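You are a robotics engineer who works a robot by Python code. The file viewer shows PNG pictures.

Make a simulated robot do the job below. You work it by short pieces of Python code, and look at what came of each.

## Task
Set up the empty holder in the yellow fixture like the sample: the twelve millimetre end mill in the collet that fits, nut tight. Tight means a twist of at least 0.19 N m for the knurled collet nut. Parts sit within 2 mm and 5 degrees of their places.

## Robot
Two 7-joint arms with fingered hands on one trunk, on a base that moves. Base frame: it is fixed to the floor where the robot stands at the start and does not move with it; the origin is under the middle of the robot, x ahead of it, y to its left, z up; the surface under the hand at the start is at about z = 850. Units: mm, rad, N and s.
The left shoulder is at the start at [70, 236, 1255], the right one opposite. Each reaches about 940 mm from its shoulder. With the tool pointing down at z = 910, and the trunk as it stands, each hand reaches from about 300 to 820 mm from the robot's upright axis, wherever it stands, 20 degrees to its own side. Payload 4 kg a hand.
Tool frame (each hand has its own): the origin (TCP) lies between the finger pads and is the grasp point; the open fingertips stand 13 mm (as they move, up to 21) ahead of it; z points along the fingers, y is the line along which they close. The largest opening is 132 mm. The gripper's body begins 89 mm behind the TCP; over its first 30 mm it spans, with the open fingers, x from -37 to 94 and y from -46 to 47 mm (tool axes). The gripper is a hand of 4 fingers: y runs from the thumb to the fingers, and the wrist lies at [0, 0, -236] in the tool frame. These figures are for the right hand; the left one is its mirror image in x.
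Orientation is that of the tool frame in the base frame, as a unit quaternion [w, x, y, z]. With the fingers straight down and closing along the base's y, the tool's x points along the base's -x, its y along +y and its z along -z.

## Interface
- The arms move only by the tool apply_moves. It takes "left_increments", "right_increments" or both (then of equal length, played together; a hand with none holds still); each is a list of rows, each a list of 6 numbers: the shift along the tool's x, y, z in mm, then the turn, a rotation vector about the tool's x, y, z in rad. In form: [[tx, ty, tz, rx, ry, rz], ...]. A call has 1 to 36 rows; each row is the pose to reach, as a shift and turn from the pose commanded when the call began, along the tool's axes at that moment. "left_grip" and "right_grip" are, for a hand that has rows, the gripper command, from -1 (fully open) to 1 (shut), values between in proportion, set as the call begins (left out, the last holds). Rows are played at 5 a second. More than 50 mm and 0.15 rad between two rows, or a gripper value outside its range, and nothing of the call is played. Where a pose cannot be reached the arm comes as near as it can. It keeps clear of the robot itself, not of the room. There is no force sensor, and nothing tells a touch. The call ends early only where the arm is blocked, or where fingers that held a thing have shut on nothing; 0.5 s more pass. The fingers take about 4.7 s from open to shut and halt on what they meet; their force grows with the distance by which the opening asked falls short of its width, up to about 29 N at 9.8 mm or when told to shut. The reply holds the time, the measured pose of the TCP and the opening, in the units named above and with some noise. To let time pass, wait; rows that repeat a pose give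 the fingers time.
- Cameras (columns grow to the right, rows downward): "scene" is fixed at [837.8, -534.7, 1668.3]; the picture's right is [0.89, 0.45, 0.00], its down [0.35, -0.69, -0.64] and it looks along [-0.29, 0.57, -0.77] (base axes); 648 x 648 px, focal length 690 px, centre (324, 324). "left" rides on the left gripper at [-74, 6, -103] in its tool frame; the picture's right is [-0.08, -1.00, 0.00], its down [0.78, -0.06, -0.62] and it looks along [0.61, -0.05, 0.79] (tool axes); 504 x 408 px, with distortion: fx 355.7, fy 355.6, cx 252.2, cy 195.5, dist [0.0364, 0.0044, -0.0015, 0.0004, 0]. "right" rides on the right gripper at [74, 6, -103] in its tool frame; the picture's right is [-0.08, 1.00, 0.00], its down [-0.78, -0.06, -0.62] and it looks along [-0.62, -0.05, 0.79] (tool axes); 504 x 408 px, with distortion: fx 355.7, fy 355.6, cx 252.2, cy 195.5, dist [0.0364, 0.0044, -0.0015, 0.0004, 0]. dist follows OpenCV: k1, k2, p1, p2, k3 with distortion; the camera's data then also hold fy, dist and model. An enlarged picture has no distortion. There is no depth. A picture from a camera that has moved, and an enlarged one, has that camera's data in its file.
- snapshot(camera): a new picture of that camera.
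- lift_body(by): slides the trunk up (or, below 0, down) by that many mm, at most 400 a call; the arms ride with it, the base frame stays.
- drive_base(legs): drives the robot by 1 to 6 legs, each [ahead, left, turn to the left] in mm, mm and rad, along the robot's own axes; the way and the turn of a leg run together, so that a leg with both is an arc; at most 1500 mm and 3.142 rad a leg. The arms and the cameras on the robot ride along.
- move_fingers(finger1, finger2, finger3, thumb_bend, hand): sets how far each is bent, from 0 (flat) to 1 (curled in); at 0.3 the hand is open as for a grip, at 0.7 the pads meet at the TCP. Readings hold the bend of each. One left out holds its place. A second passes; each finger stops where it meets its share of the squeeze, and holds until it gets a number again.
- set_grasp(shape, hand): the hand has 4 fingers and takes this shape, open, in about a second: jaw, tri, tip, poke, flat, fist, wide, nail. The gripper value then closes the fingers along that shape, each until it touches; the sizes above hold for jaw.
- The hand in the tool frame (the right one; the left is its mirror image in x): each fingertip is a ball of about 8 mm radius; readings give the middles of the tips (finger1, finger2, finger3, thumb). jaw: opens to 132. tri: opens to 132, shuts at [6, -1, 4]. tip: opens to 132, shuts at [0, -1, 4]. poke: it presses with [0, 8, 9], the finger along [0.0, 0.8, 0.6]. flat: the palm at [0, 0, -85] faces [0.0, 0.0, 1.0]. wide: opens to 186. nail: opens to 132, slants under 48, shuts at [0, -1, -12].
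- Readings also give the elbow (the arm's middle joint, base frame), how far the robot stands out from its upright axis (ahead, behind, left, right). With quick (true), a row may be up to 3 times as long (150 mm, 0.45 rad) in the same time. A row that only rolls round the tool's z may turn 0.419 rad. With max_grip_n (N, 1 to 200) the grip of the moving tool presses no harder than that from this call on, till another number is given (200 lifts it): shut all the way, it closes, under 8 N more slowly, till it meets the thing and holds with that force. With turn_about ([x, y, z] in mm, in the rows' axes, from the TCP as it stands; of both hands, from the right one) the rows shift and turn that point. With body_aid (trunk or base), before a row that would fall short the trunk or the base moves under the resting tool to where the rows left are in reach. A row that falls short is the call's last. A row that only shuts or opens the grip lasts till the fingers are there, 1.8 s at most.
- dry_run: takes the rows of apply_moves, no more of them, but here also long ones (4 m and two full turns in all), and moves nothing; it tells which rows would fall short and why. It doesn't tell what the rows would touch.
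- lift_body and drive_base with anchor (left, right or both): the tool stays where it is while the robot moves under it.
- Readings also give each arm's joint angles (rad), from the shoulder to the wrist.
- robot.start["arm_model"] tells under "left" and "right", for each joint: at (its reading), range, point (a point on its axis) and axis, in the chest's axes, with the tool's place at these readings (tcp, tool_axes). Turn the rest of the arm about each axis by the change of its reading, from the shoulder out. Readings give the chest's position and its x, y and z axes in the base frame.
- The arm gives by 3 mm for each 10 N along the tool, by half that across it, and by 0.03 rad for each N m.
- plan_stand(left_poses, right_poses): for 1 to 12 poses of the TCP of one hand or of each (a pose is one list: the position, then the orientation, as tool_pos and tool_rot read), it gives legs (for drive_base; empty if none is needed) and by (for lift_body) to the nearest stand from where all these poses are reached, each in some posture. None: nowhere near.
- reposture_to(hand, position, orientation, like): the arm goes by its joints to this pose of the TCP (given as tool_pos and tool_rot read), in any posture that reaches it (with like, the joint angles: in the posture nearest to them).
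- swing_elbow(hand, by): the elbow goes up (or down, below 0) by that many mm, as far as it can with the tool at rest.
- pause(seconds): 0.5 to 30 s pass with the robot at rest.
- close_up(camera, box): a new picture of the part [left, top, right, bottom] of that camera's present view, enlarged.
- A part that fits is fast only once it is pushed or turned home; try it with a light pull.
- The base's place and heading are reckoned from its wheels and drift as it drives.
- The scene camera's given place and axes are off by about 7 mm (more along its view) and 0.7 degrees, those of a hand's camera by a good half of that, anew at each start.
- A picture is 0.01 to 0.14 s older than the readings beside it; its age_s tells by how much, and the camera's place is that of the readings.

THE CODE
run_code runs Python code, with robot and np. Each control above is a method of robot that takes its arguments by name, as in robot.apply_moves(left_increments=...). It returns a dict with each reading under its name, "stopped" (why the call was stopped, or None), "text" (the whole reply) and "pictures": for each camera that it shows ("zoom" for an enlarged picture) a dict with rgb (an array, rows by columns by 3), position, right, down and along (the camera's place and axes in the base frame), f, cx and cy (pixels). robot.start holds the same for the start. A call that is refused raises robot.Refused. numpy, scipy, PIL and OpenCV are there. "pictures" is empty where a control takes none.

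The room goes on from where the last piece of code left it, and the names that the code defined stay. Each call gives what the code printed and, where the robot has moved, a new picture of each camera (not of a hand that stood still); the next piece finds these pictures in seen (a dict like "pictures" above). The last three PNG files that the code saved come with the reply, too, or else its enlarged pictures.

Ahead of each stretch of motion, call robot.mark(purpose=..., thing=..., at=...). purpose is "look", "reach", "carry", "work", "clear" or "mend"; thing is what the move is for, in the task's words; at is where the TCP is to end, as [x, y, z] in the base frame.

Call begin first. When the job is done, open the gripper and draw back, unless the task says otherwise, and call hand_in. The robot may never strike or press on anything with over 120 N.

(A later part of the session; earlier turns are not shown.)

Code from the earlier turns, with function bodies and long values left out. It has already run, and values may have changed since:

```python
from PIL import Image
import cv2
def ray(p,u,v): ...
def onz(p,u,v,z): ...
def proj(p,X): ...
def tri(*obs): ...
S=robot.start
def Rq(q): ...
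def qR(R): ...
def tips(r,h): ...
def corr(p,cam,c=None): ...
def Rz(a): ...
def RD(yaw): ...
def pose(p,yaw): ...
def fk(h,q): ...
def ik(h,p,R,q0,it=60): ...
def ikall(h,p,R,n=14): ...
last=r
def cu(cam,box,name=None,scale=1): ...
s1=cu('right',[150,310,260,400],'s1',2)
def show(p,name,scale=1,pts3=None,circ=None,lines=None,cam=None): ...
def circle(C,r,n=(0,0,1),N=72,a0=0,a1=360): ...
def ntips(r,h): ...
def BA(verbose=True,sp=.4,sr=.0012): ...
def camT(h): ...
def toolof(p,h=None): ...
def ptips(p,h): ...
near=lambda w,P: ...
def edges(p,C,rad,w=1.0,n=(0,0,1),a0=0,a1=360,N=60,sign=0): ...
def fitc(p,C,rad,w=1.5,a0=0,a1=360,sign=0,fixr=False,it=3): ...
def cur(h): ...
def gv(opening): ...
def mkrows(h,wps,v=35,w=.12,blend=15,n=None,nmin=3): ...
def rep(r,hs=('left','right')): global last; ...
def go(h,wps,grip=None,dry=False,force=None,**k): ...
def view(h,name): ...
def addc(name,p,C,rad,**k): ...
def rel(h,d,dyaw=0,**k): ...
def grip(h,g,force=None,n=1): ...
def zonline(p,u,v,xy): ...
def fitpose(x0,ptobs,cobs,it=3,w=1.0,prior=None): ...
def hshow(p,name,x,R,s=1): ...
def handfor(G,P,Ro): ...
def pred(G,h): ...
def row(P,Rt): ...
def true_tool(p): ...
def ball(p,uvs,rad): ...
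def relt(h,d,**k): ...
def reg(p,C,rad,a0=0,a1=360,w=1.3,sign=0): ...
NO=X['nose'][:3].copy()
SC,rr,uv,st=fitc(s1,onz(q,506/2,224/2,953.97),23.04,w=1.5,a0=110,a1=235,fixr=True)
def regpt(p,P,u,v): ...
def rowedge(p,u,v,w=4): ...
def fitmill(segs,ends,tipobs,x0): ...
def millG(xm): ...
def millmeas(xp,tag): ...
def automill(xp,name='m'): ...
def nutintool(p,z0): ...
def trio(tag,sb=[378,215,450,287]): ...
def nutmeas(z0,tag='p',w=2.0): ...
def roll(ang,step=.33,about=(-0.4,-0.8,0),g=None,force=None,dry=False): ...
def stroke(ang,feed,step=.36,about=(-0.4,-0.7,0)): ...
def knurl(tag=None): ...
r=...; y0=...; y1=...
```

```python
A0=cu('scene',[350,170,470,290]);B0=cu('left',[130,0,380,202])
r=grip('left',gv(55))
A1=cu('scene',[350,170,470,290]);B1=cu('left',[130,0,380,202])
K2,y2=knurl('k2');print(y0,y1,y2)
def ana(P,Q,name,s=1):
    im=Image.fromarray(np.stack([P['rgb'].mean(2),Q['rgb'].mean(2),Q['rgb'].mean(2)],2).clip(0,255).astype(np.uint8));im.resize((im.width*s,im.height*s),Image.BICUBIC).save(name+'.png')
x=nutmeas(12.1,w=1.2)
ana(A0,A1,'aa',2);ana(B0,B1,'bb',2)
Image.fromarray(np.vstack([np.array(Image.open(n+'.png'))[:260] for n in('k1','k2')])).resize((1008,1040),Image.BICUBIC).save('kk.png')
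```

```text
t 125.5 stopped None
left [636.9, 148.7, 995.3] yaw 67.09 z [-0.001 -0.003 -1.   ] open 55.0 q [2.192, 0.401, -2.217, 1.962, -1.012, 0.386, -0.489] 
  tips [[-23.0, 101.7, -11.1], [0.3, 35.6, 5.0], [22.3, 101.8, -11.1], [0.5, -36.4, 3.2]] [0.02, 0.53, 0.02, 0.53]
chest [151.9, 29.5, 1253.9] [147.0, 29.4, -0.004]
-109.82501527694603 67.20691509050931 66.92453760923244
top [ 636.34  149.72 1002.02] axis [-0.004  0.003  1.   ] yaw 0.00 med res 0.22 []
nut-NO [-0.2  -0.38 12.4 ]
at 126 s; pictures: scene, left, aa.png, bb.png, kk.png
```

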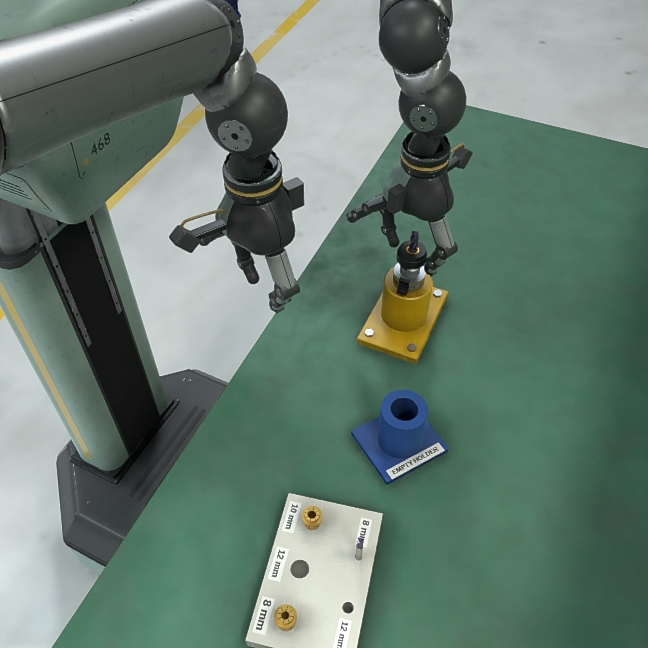

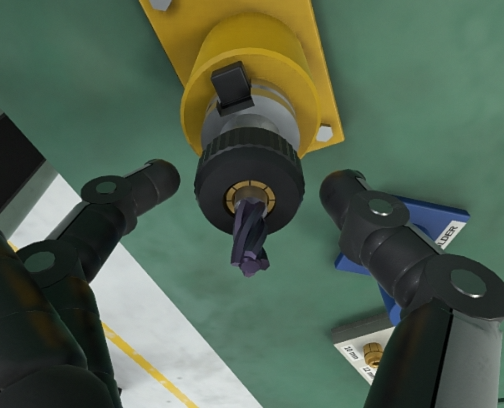

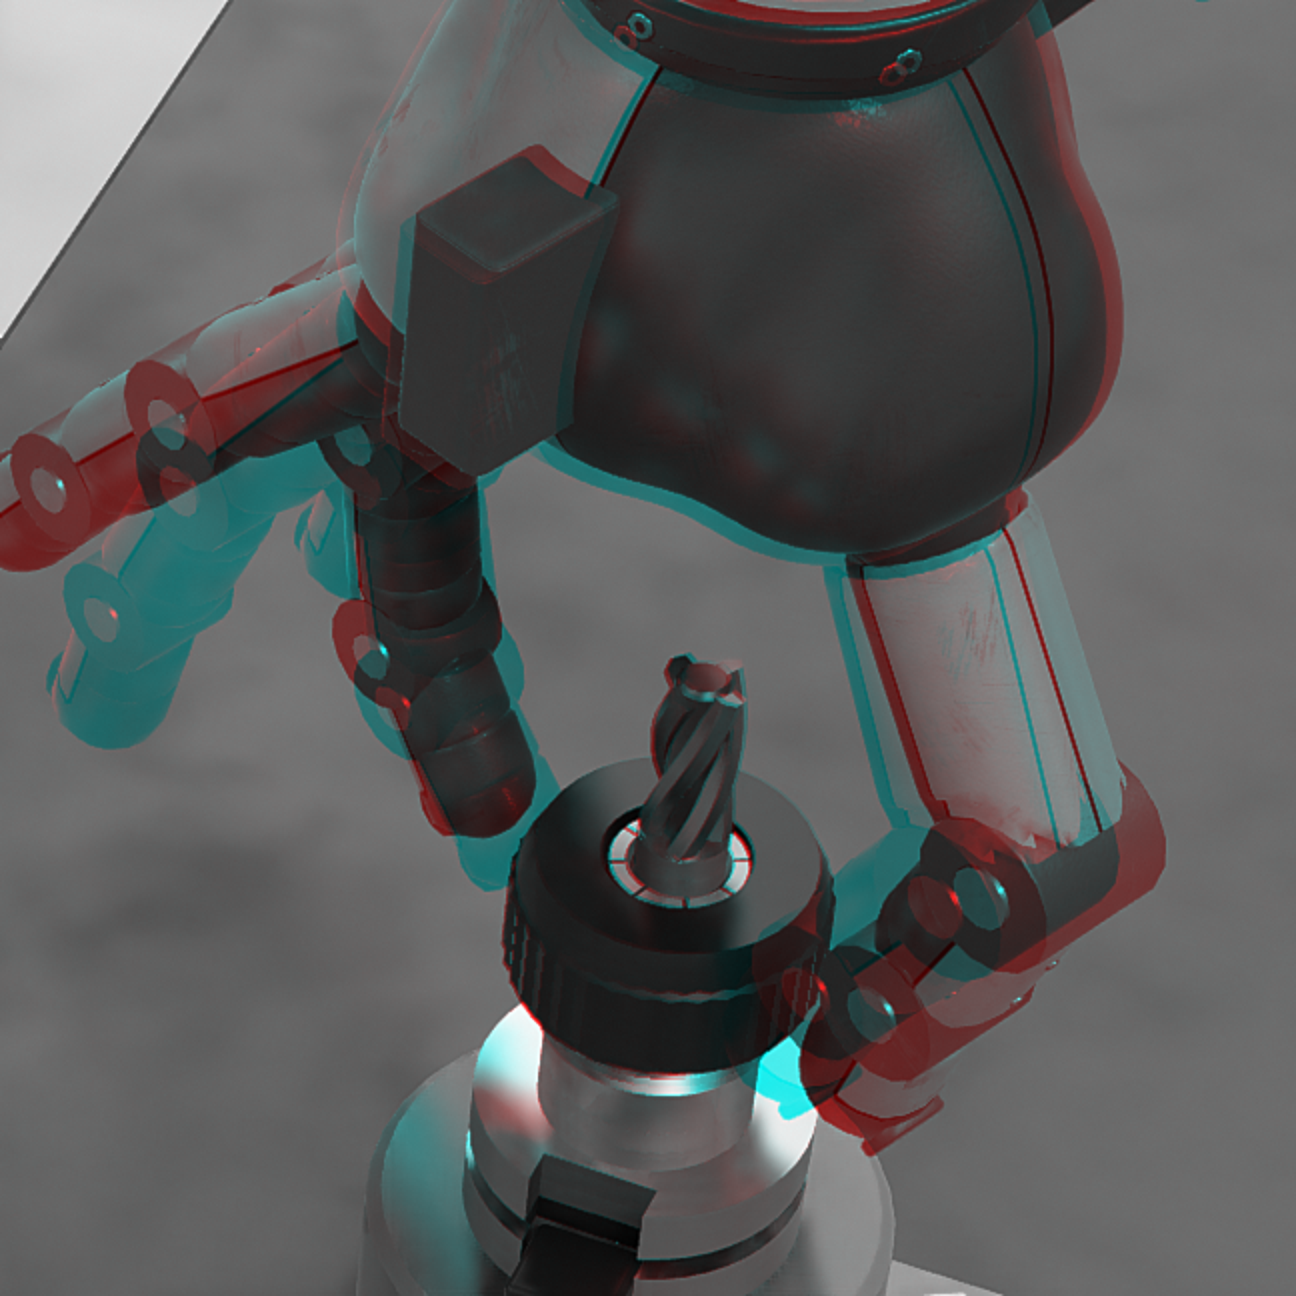

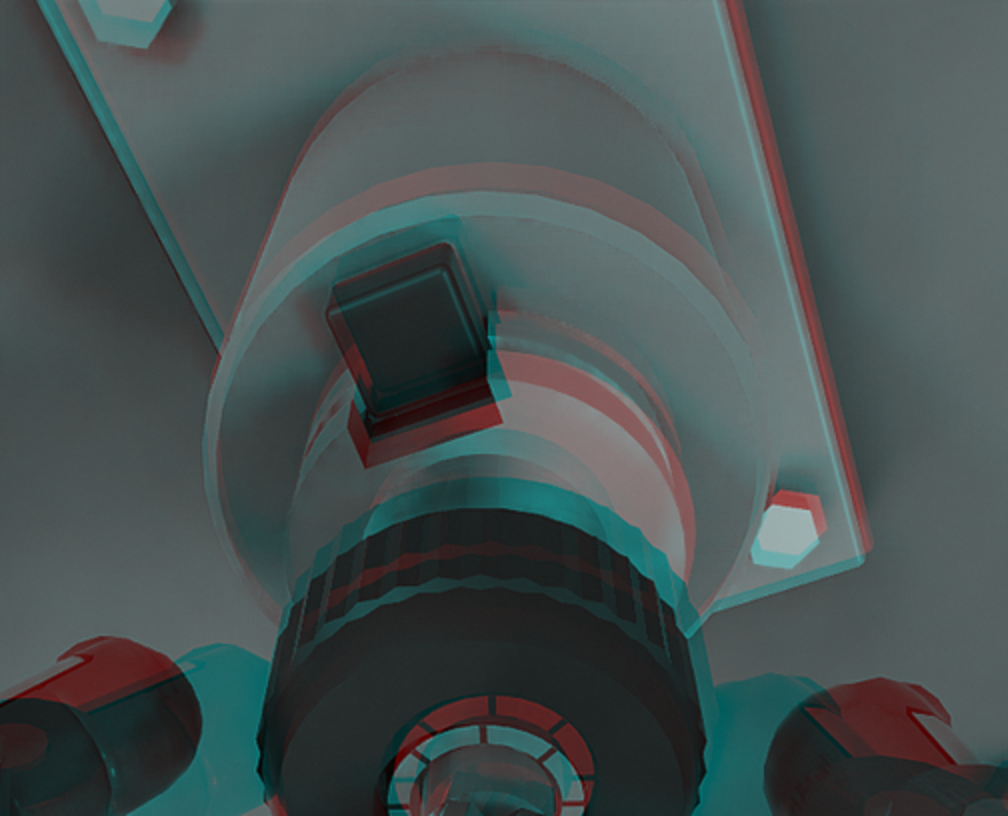

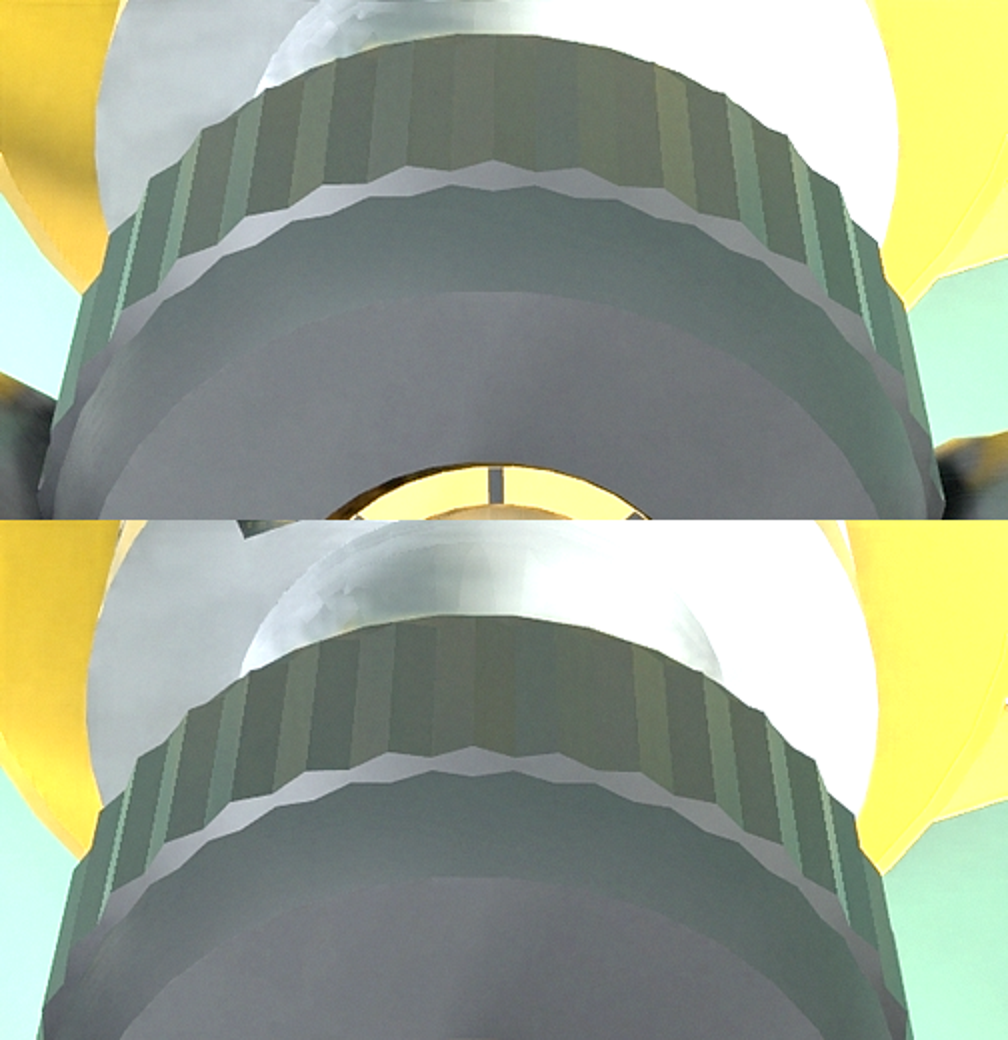

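```python
r=robot.apply_moves(left_increments=[[0,1.0,0,0,0,0]],left_grip=1,max_grip_n=29);rep(r,('left',))
if r['left_opening']>38: r=grip('left',1)
def state(tag):
    d={'sc':cu('scene',[392,236,432,276]),'k':knurl(tag)[0],'full':cu('left',[0,0,504,408])}
    t,R=toolof(d['k']);d['yaw']=np.degrees(np.arctan2(-R[0,1],R[1,1]));d['t']=t
    RR=fk('left',last['left_joint angles'])[1];d['yawq']=np.degrees(np.arctan2(-RR[0,1],RR[1,1]))
    print(tag,t,round(d['yaw'],2),round(d['yawq'],2));return d
T0=state('k0')
r=robot.apply_moves(left_increments=[[0,0,.3,0,0,a] for a in(.025,.05,.075,.1)],turn_about=[-.2,-.7,0]);rep(r,('left',))
T1=state('k1');print('lag',T1['yaw']-T0['yaw']+np.degrees(.1),T1['yawq']-T0['yawq']+np.degrees(.1))
def br(p): return (np.clip(p['rgb']/255.*2.2,0,1)**.8*255).astype(np.uint8)
Image.fromarray(np.vstack([br(T0['sc'])[200:],br(T1['sc'])[200:]])).save('ss.png')
Image.fromarray(np.vstack([np.array(Image.open(n+'.png'))[:260] for n in('k0','k1')])).resize((1008,1040),Image.BICUBIC).save('kk.png')
```

```text
t 127.2 stopped None
left [636.5, 149.2, 995.0] yaw 67.00 z [-0.003 -0.002 -1.   ] open 35.3 q [2.192, 0.403, -2.217, 1.962, -1.012, 0.387, -0.489] 
  tips [[-22.4, 94.9, -5.3], [0.1, 25.1, 4.8], [22.6, 92.4, -4.0], [-0.4, -27.3, 2.9]] [0.1, 0.6, 0.11, 0.59]
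chest [151.9, 29.5, 1253.9] [147.0, 29.3, -0.004]
k0 [636.284 150.179 996.012] 66.87 67.03
t 128.4 stopped None
left [636.4, 148.9, 994.9] yaw 61.85 z [-0.002 -0.004 -1.   ] open 35.2 q [2.197, 0.403, -2.224, 1.967, -1.005, 0.387, -0.572] 
  tips [[-23.0, 77.3, 4.1], [-0.3, 23.5, 5.0], [22.9, 79.7, 2.6], [-0.4, -27.3, 2.9]] [0.27, 0.6, 0.25, 0.59]
chest [153.1, 29.3, 1255.3] [147.0, 29.3, -0.004]
k1 [636.198 149.97  995.031] 61.92 62.11
lag 0.787467751117024 0.8130385810521013
at 128 s; pictures: scene, left, k1.png, ss.png, kk.png
```

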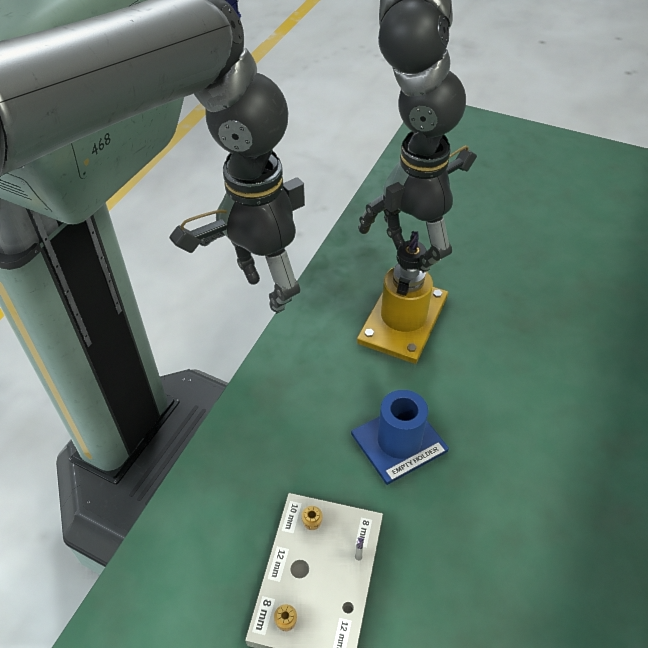

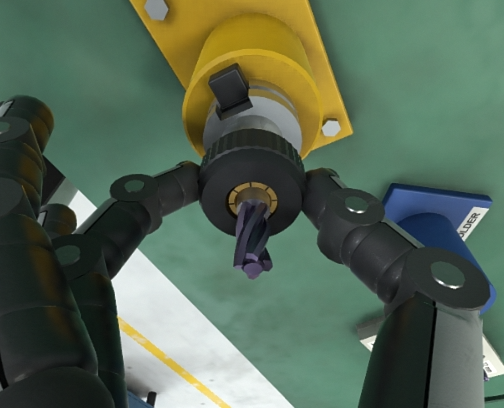

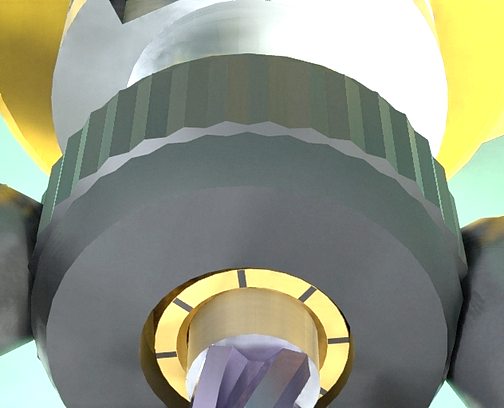

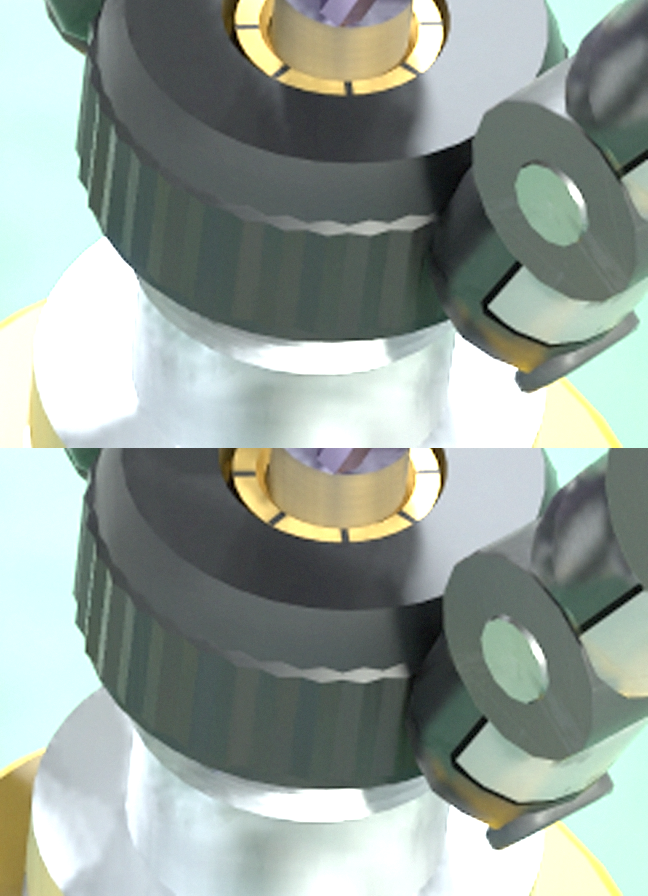

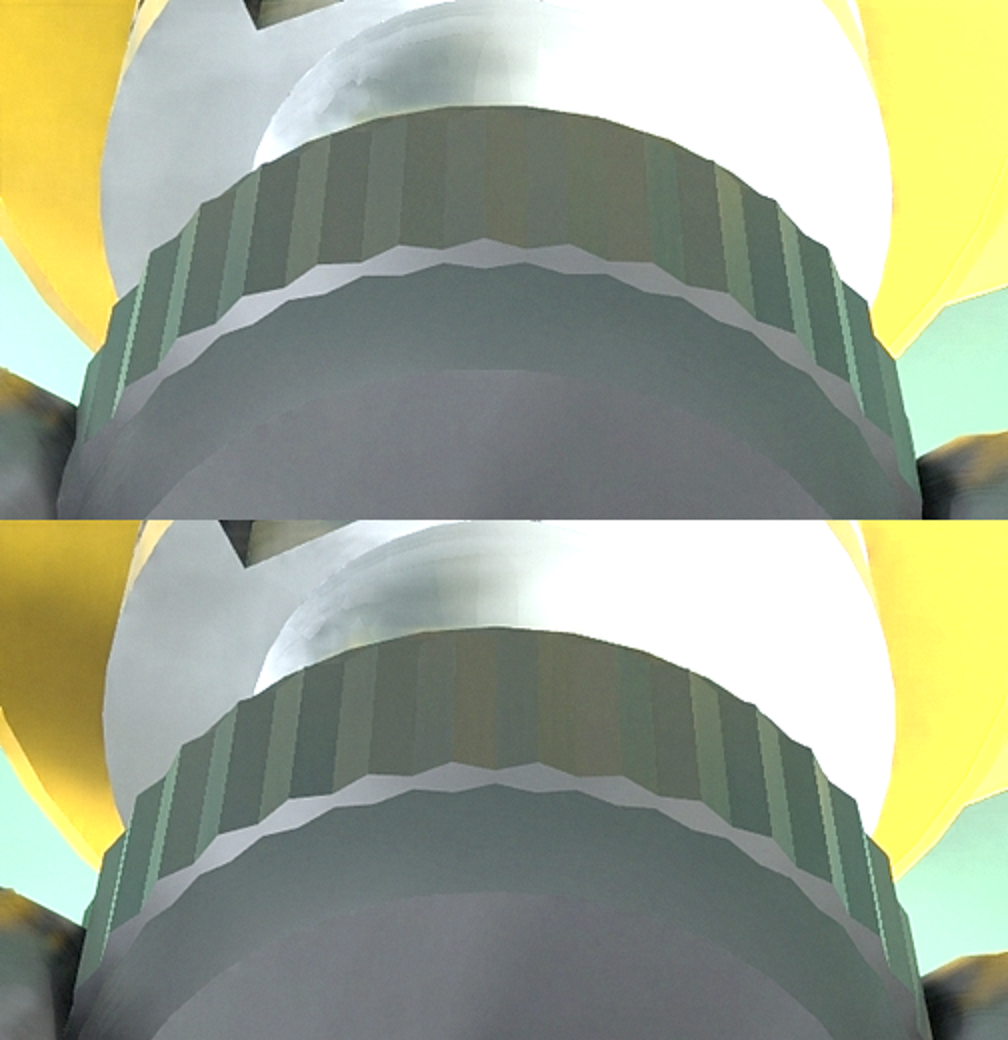

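```python
robot.mark(purpose="clear",thing="the knurled collet nut",at=[620,290,1130])
r=grip('left',gv(60))
T2_=state('k2');print('springback deg',T1['yaw']-T2_['yaw'],T1['yawq']-T2_['yawq'])
# the hand's turn from far features in its own camera
def camturn(Pa,Pb):
    ga,gb=[cv2.cvtColor(P['rgb'],cv2.COLOR_RGB2GRAY) for P in(Pa,Pb)]
    m=np.zeros_like(ga);m[0:140,130:360]=255;m[180:250,420:500]=255;m[310:400,350:375]=255;m[385:408,130:170]=255;m[95:140,190:310]=0
    p0=cv2.goodFeaturesToTrack(ga,60,.03,6,mask=m);p1,st,_=cv2.calcOpticalFlowPyrLK(ga,gb,p0,None,winSize=(11,11))
    return np.c_[p0[:,0],(p1-p0)[:,0]][st[:,0]>0]
print(camturn(T1['full'],T2_['full']).round(1)[:30])
x=nutmeas(12.3,w=1.0)
```

```text
t 130.0 stopped None
left [634.9, 148.9, 996.8] yaw 61.34 z [-0.001 -0.003 -1.   ] open 60.1 q [2.199, 0.403, -2.224, 1.969, -1.004, 0.386, -0.581] 
  tips [[-23.2, 101.1, -11.1], [-0.7, 38.4, 5.1], [23.1, 101.2, -11.7], [0.0, -40.1, 3.5]] [0.01, 0.52, 0.02, 0.51]
chest [153.4, 29.1, 1253.8] [147.0, 29.3, -0.004]
k2 [634.49  149.808 994.415] 61.21 61.48
springback deg 0.7099287938434955 0.6271093152784815
[[373.  344.   19.2  -4.6]
 [145.  400.    4.1   0.6]
 [361.  341.    3.5  -1.1]
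 [371.  350.   13.    7.3]
 [463.  240.    3.4  -2.1]
 [464.  226.    3.3  -2.4]
 [486.  209.    3.7  -2.7]
 [155.  393.    3.8   0.7]
 [474.  214.    3.2  -2.4]
 [470.  220.    3.4  -2.5]
 [464.  233.    3.4  -2.2]
 [473.  207.    3.1  -2.6]
 [338.  121.    1.8  -1.7]
 [153.  405.    3.9   0.3]
 [329.  120.    1.7  -1.5]
 [323.  124.    1.8  -1.8]
 [490.  200.    2.7  -2.9]
 [149.  392.    3.9   0.6]
 [352.  132.    2.3  -1.4]
 [249.   86.    1.4  -1.2]
 [237.   63.    1.2  -0.4]
 [168.    9.    0.9   0.3]
 [130.    1.   11.   16.9]
 [326.  134.    1.5  -1.3]
 [185.   90.    1.1  -0.2]]
top [ 636.35  149.51 1002.12] axis [-0.002  0.002  1.   ] yaw 0.00 med res 0.19 []
nut-NO [-0.18 -0.59 12.5 ]
at 130 s; pictures: scene, left, k2.png, p2.png, p3.png
```

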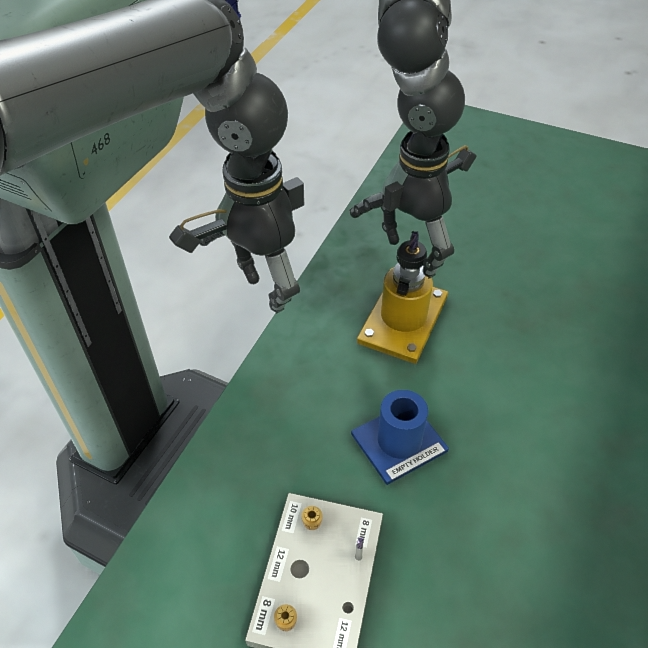

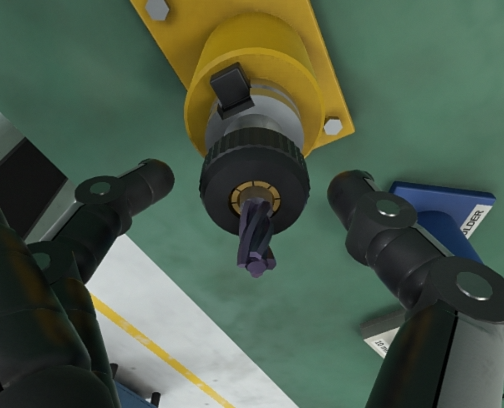

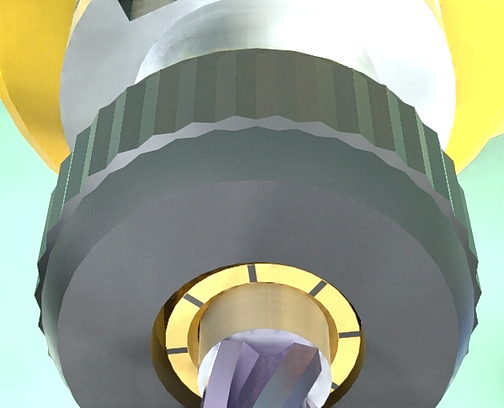

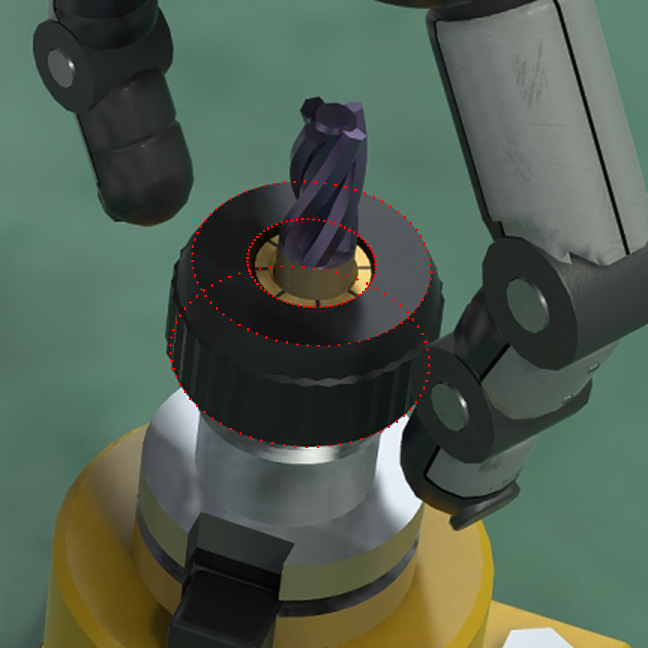

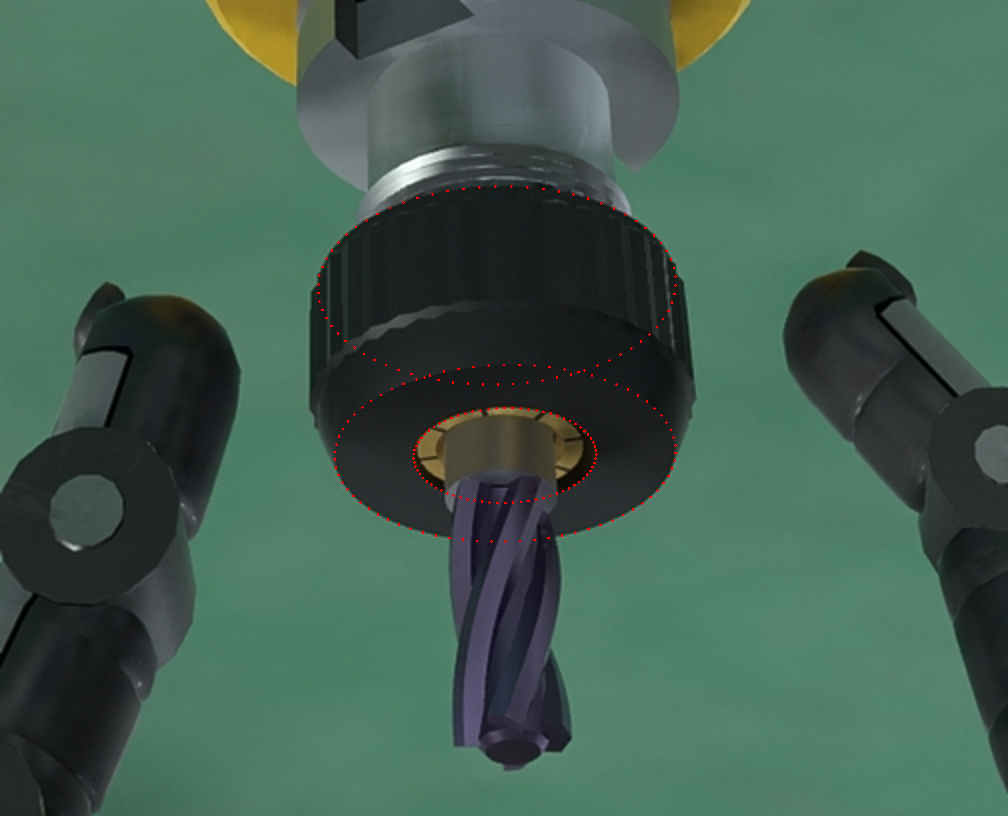

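```python
t,R=cur('left')
rl=mkrows('left',[(t+[0,0,70],R),([660,290,1120],R)],blend=6,v=28)
r=robot.apply_moves(left_increments=rl,left_grip=-1,right_increments=[[0]*6]*len(rl),right_grip=-1);rep(r)
x=nutmeas(12.3,w=1.0)
f1=cu('right',[205,262,345,392],'f1',2)
f2=cu('scene',[372,224,452,304],'f2',1)
# sample: heights from its own circles
o=corr(s1,'right')['position']
def hz(C,r_,a0,a1,sign=0):
    C2=fitc(s1,C,r_,w=2,a0=a0,a1=a1,fixr=True,sign=sign)[0];s=np.linalg.norm(SC[:2]-o[:2])/np.linalg.norm(C2[:2]-o[:2]);return o[2]+s*(C2[2]-o[2])-985.84
print('sample thread end',hz([SC[0],SC[1],985.84-16.2],16,120,220),'nut bottom',hz([SC[0],SC[1],985.84-7.7],20.4,125,215,1),'nut top',hz([SC[0],SC[1],985.84+12],18.55,100,240))
print('my flange',fitc(f2,NO+[0,0,-31.87],23.04,w=1,a0=170,a1=240,fixr=True)[0]-NO,'tip',np.array(zonline(cu('scene',[378,220,450,292]),335,119,x[:3]+[.3,0,0]))-[NO[2],0])
fin=robot.snapshot(camera='scene')['pictures']['scene'];ana(S['pictures']['scene'],fin,'diff',1)
```

```text
t 132.6 stopped None
left [662.7, 291.0, 1119.8] yaw 61.34 z [ 0.    -0.004 -1.   ] open 132.0 q [2.499, 0.634, -2.363, 1.843, -1.23, 0.641, -1.044] 
  tips [[-23.7, 102.4, -12.6], [-0.2, 74.1, 6.3], [23.1, 101.2, -11.7], [-0.4, -75.9, 3.6]] [0.01, 0.3, 0.01, 0.3]
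right [523.5, -60.0, 1070.1] yaw 62.01 z [ 0.  0. -1.] open 131.9 q [2.22, 0.49, -1.817, 2.286, -1.241, 0.471, 0.719] 
  tips [[23.6, 102.9, -12.2], [-0.1, 74.2, 5.2], [-22.9, 102.0, -12.3], [0.0, -76.3, 3.9]] [0.01, 0.3, 0.01, 0.3]
chest [152.3, 29.7, 1255.3] [147.0, 29.3, -0.004]
top [ 636.3   149.62 1002.02] axis [-0.002  0.001  1.   ] yaw -0.00 med res 0.14 []
nut-NO [-0.24 -0.48 12.4 ]
sample thread end -16.114449065843928 nut bottom -7.796458776889381 nut top 12.247301034093653
my flange [ -0.394  -0.221 -31.87 ] tip [42.547  0.45 ]
at 133 s; pictures: scene, right, left, f1.png, f2.png, diff.png
```

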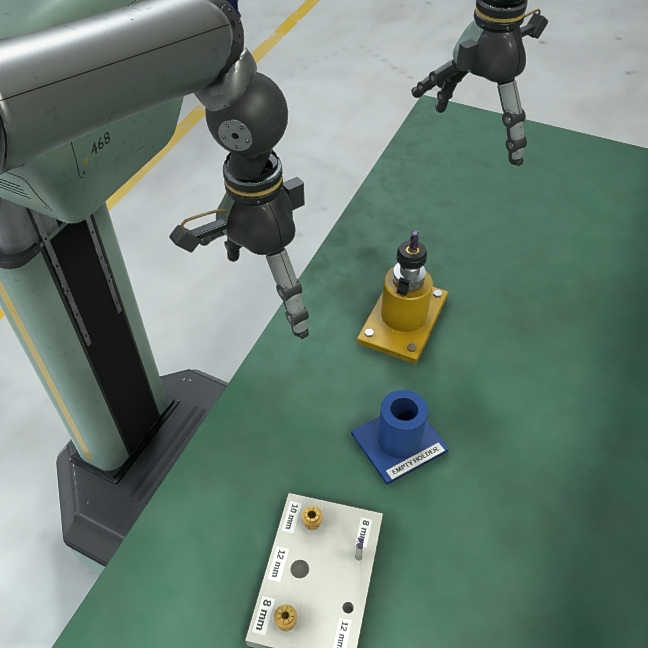

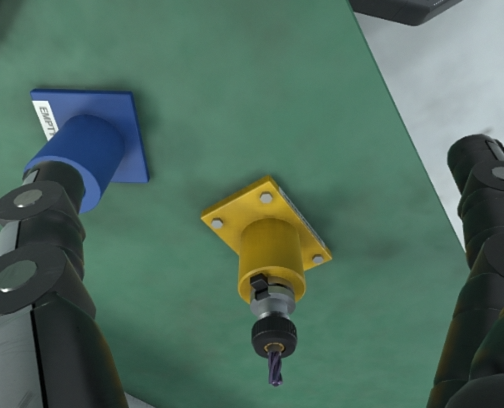

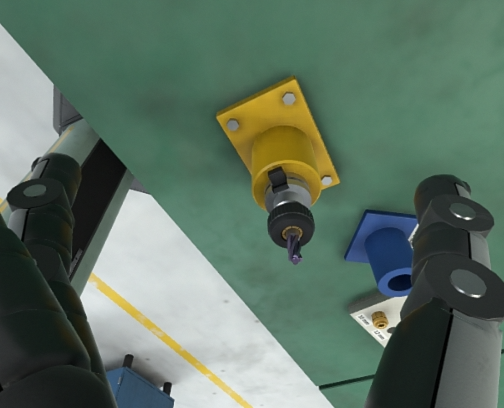

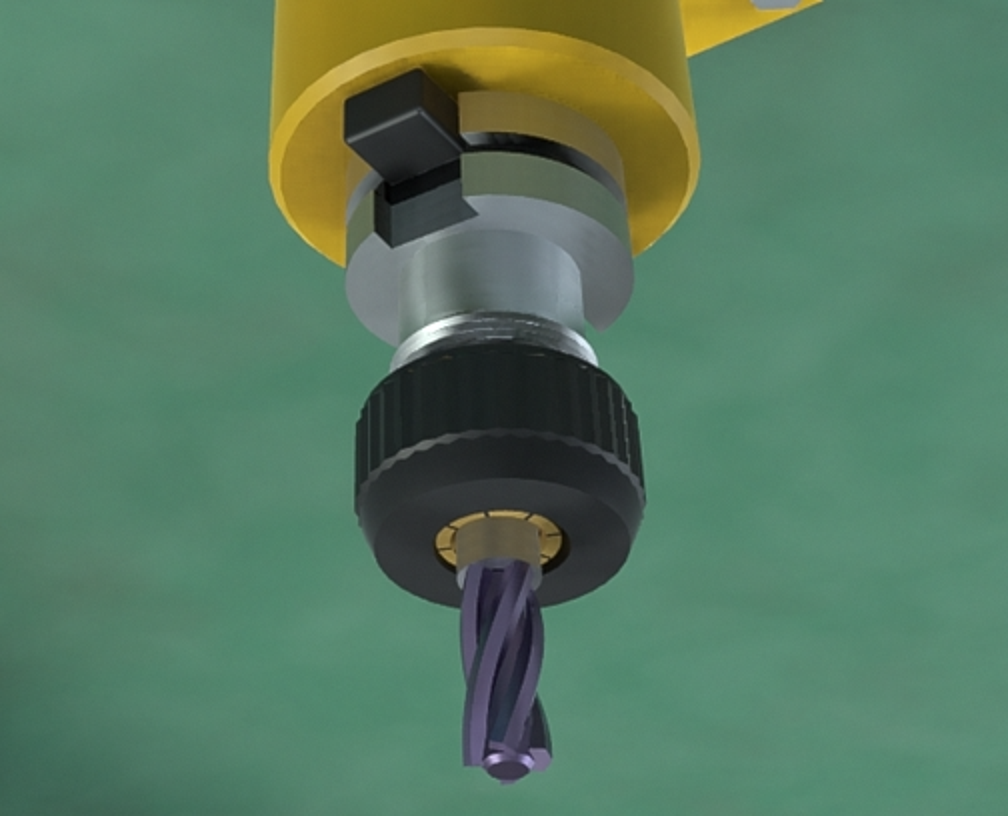

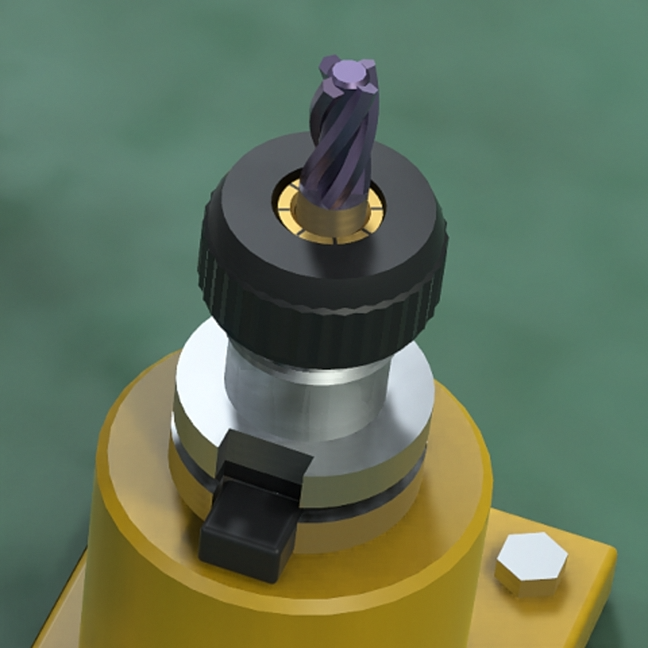

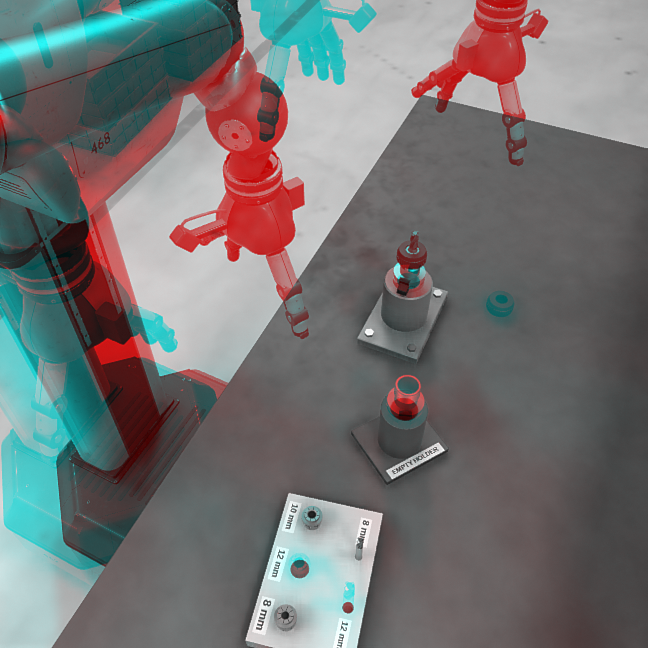

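Request:
hand_in()

```text
Handed in.
```

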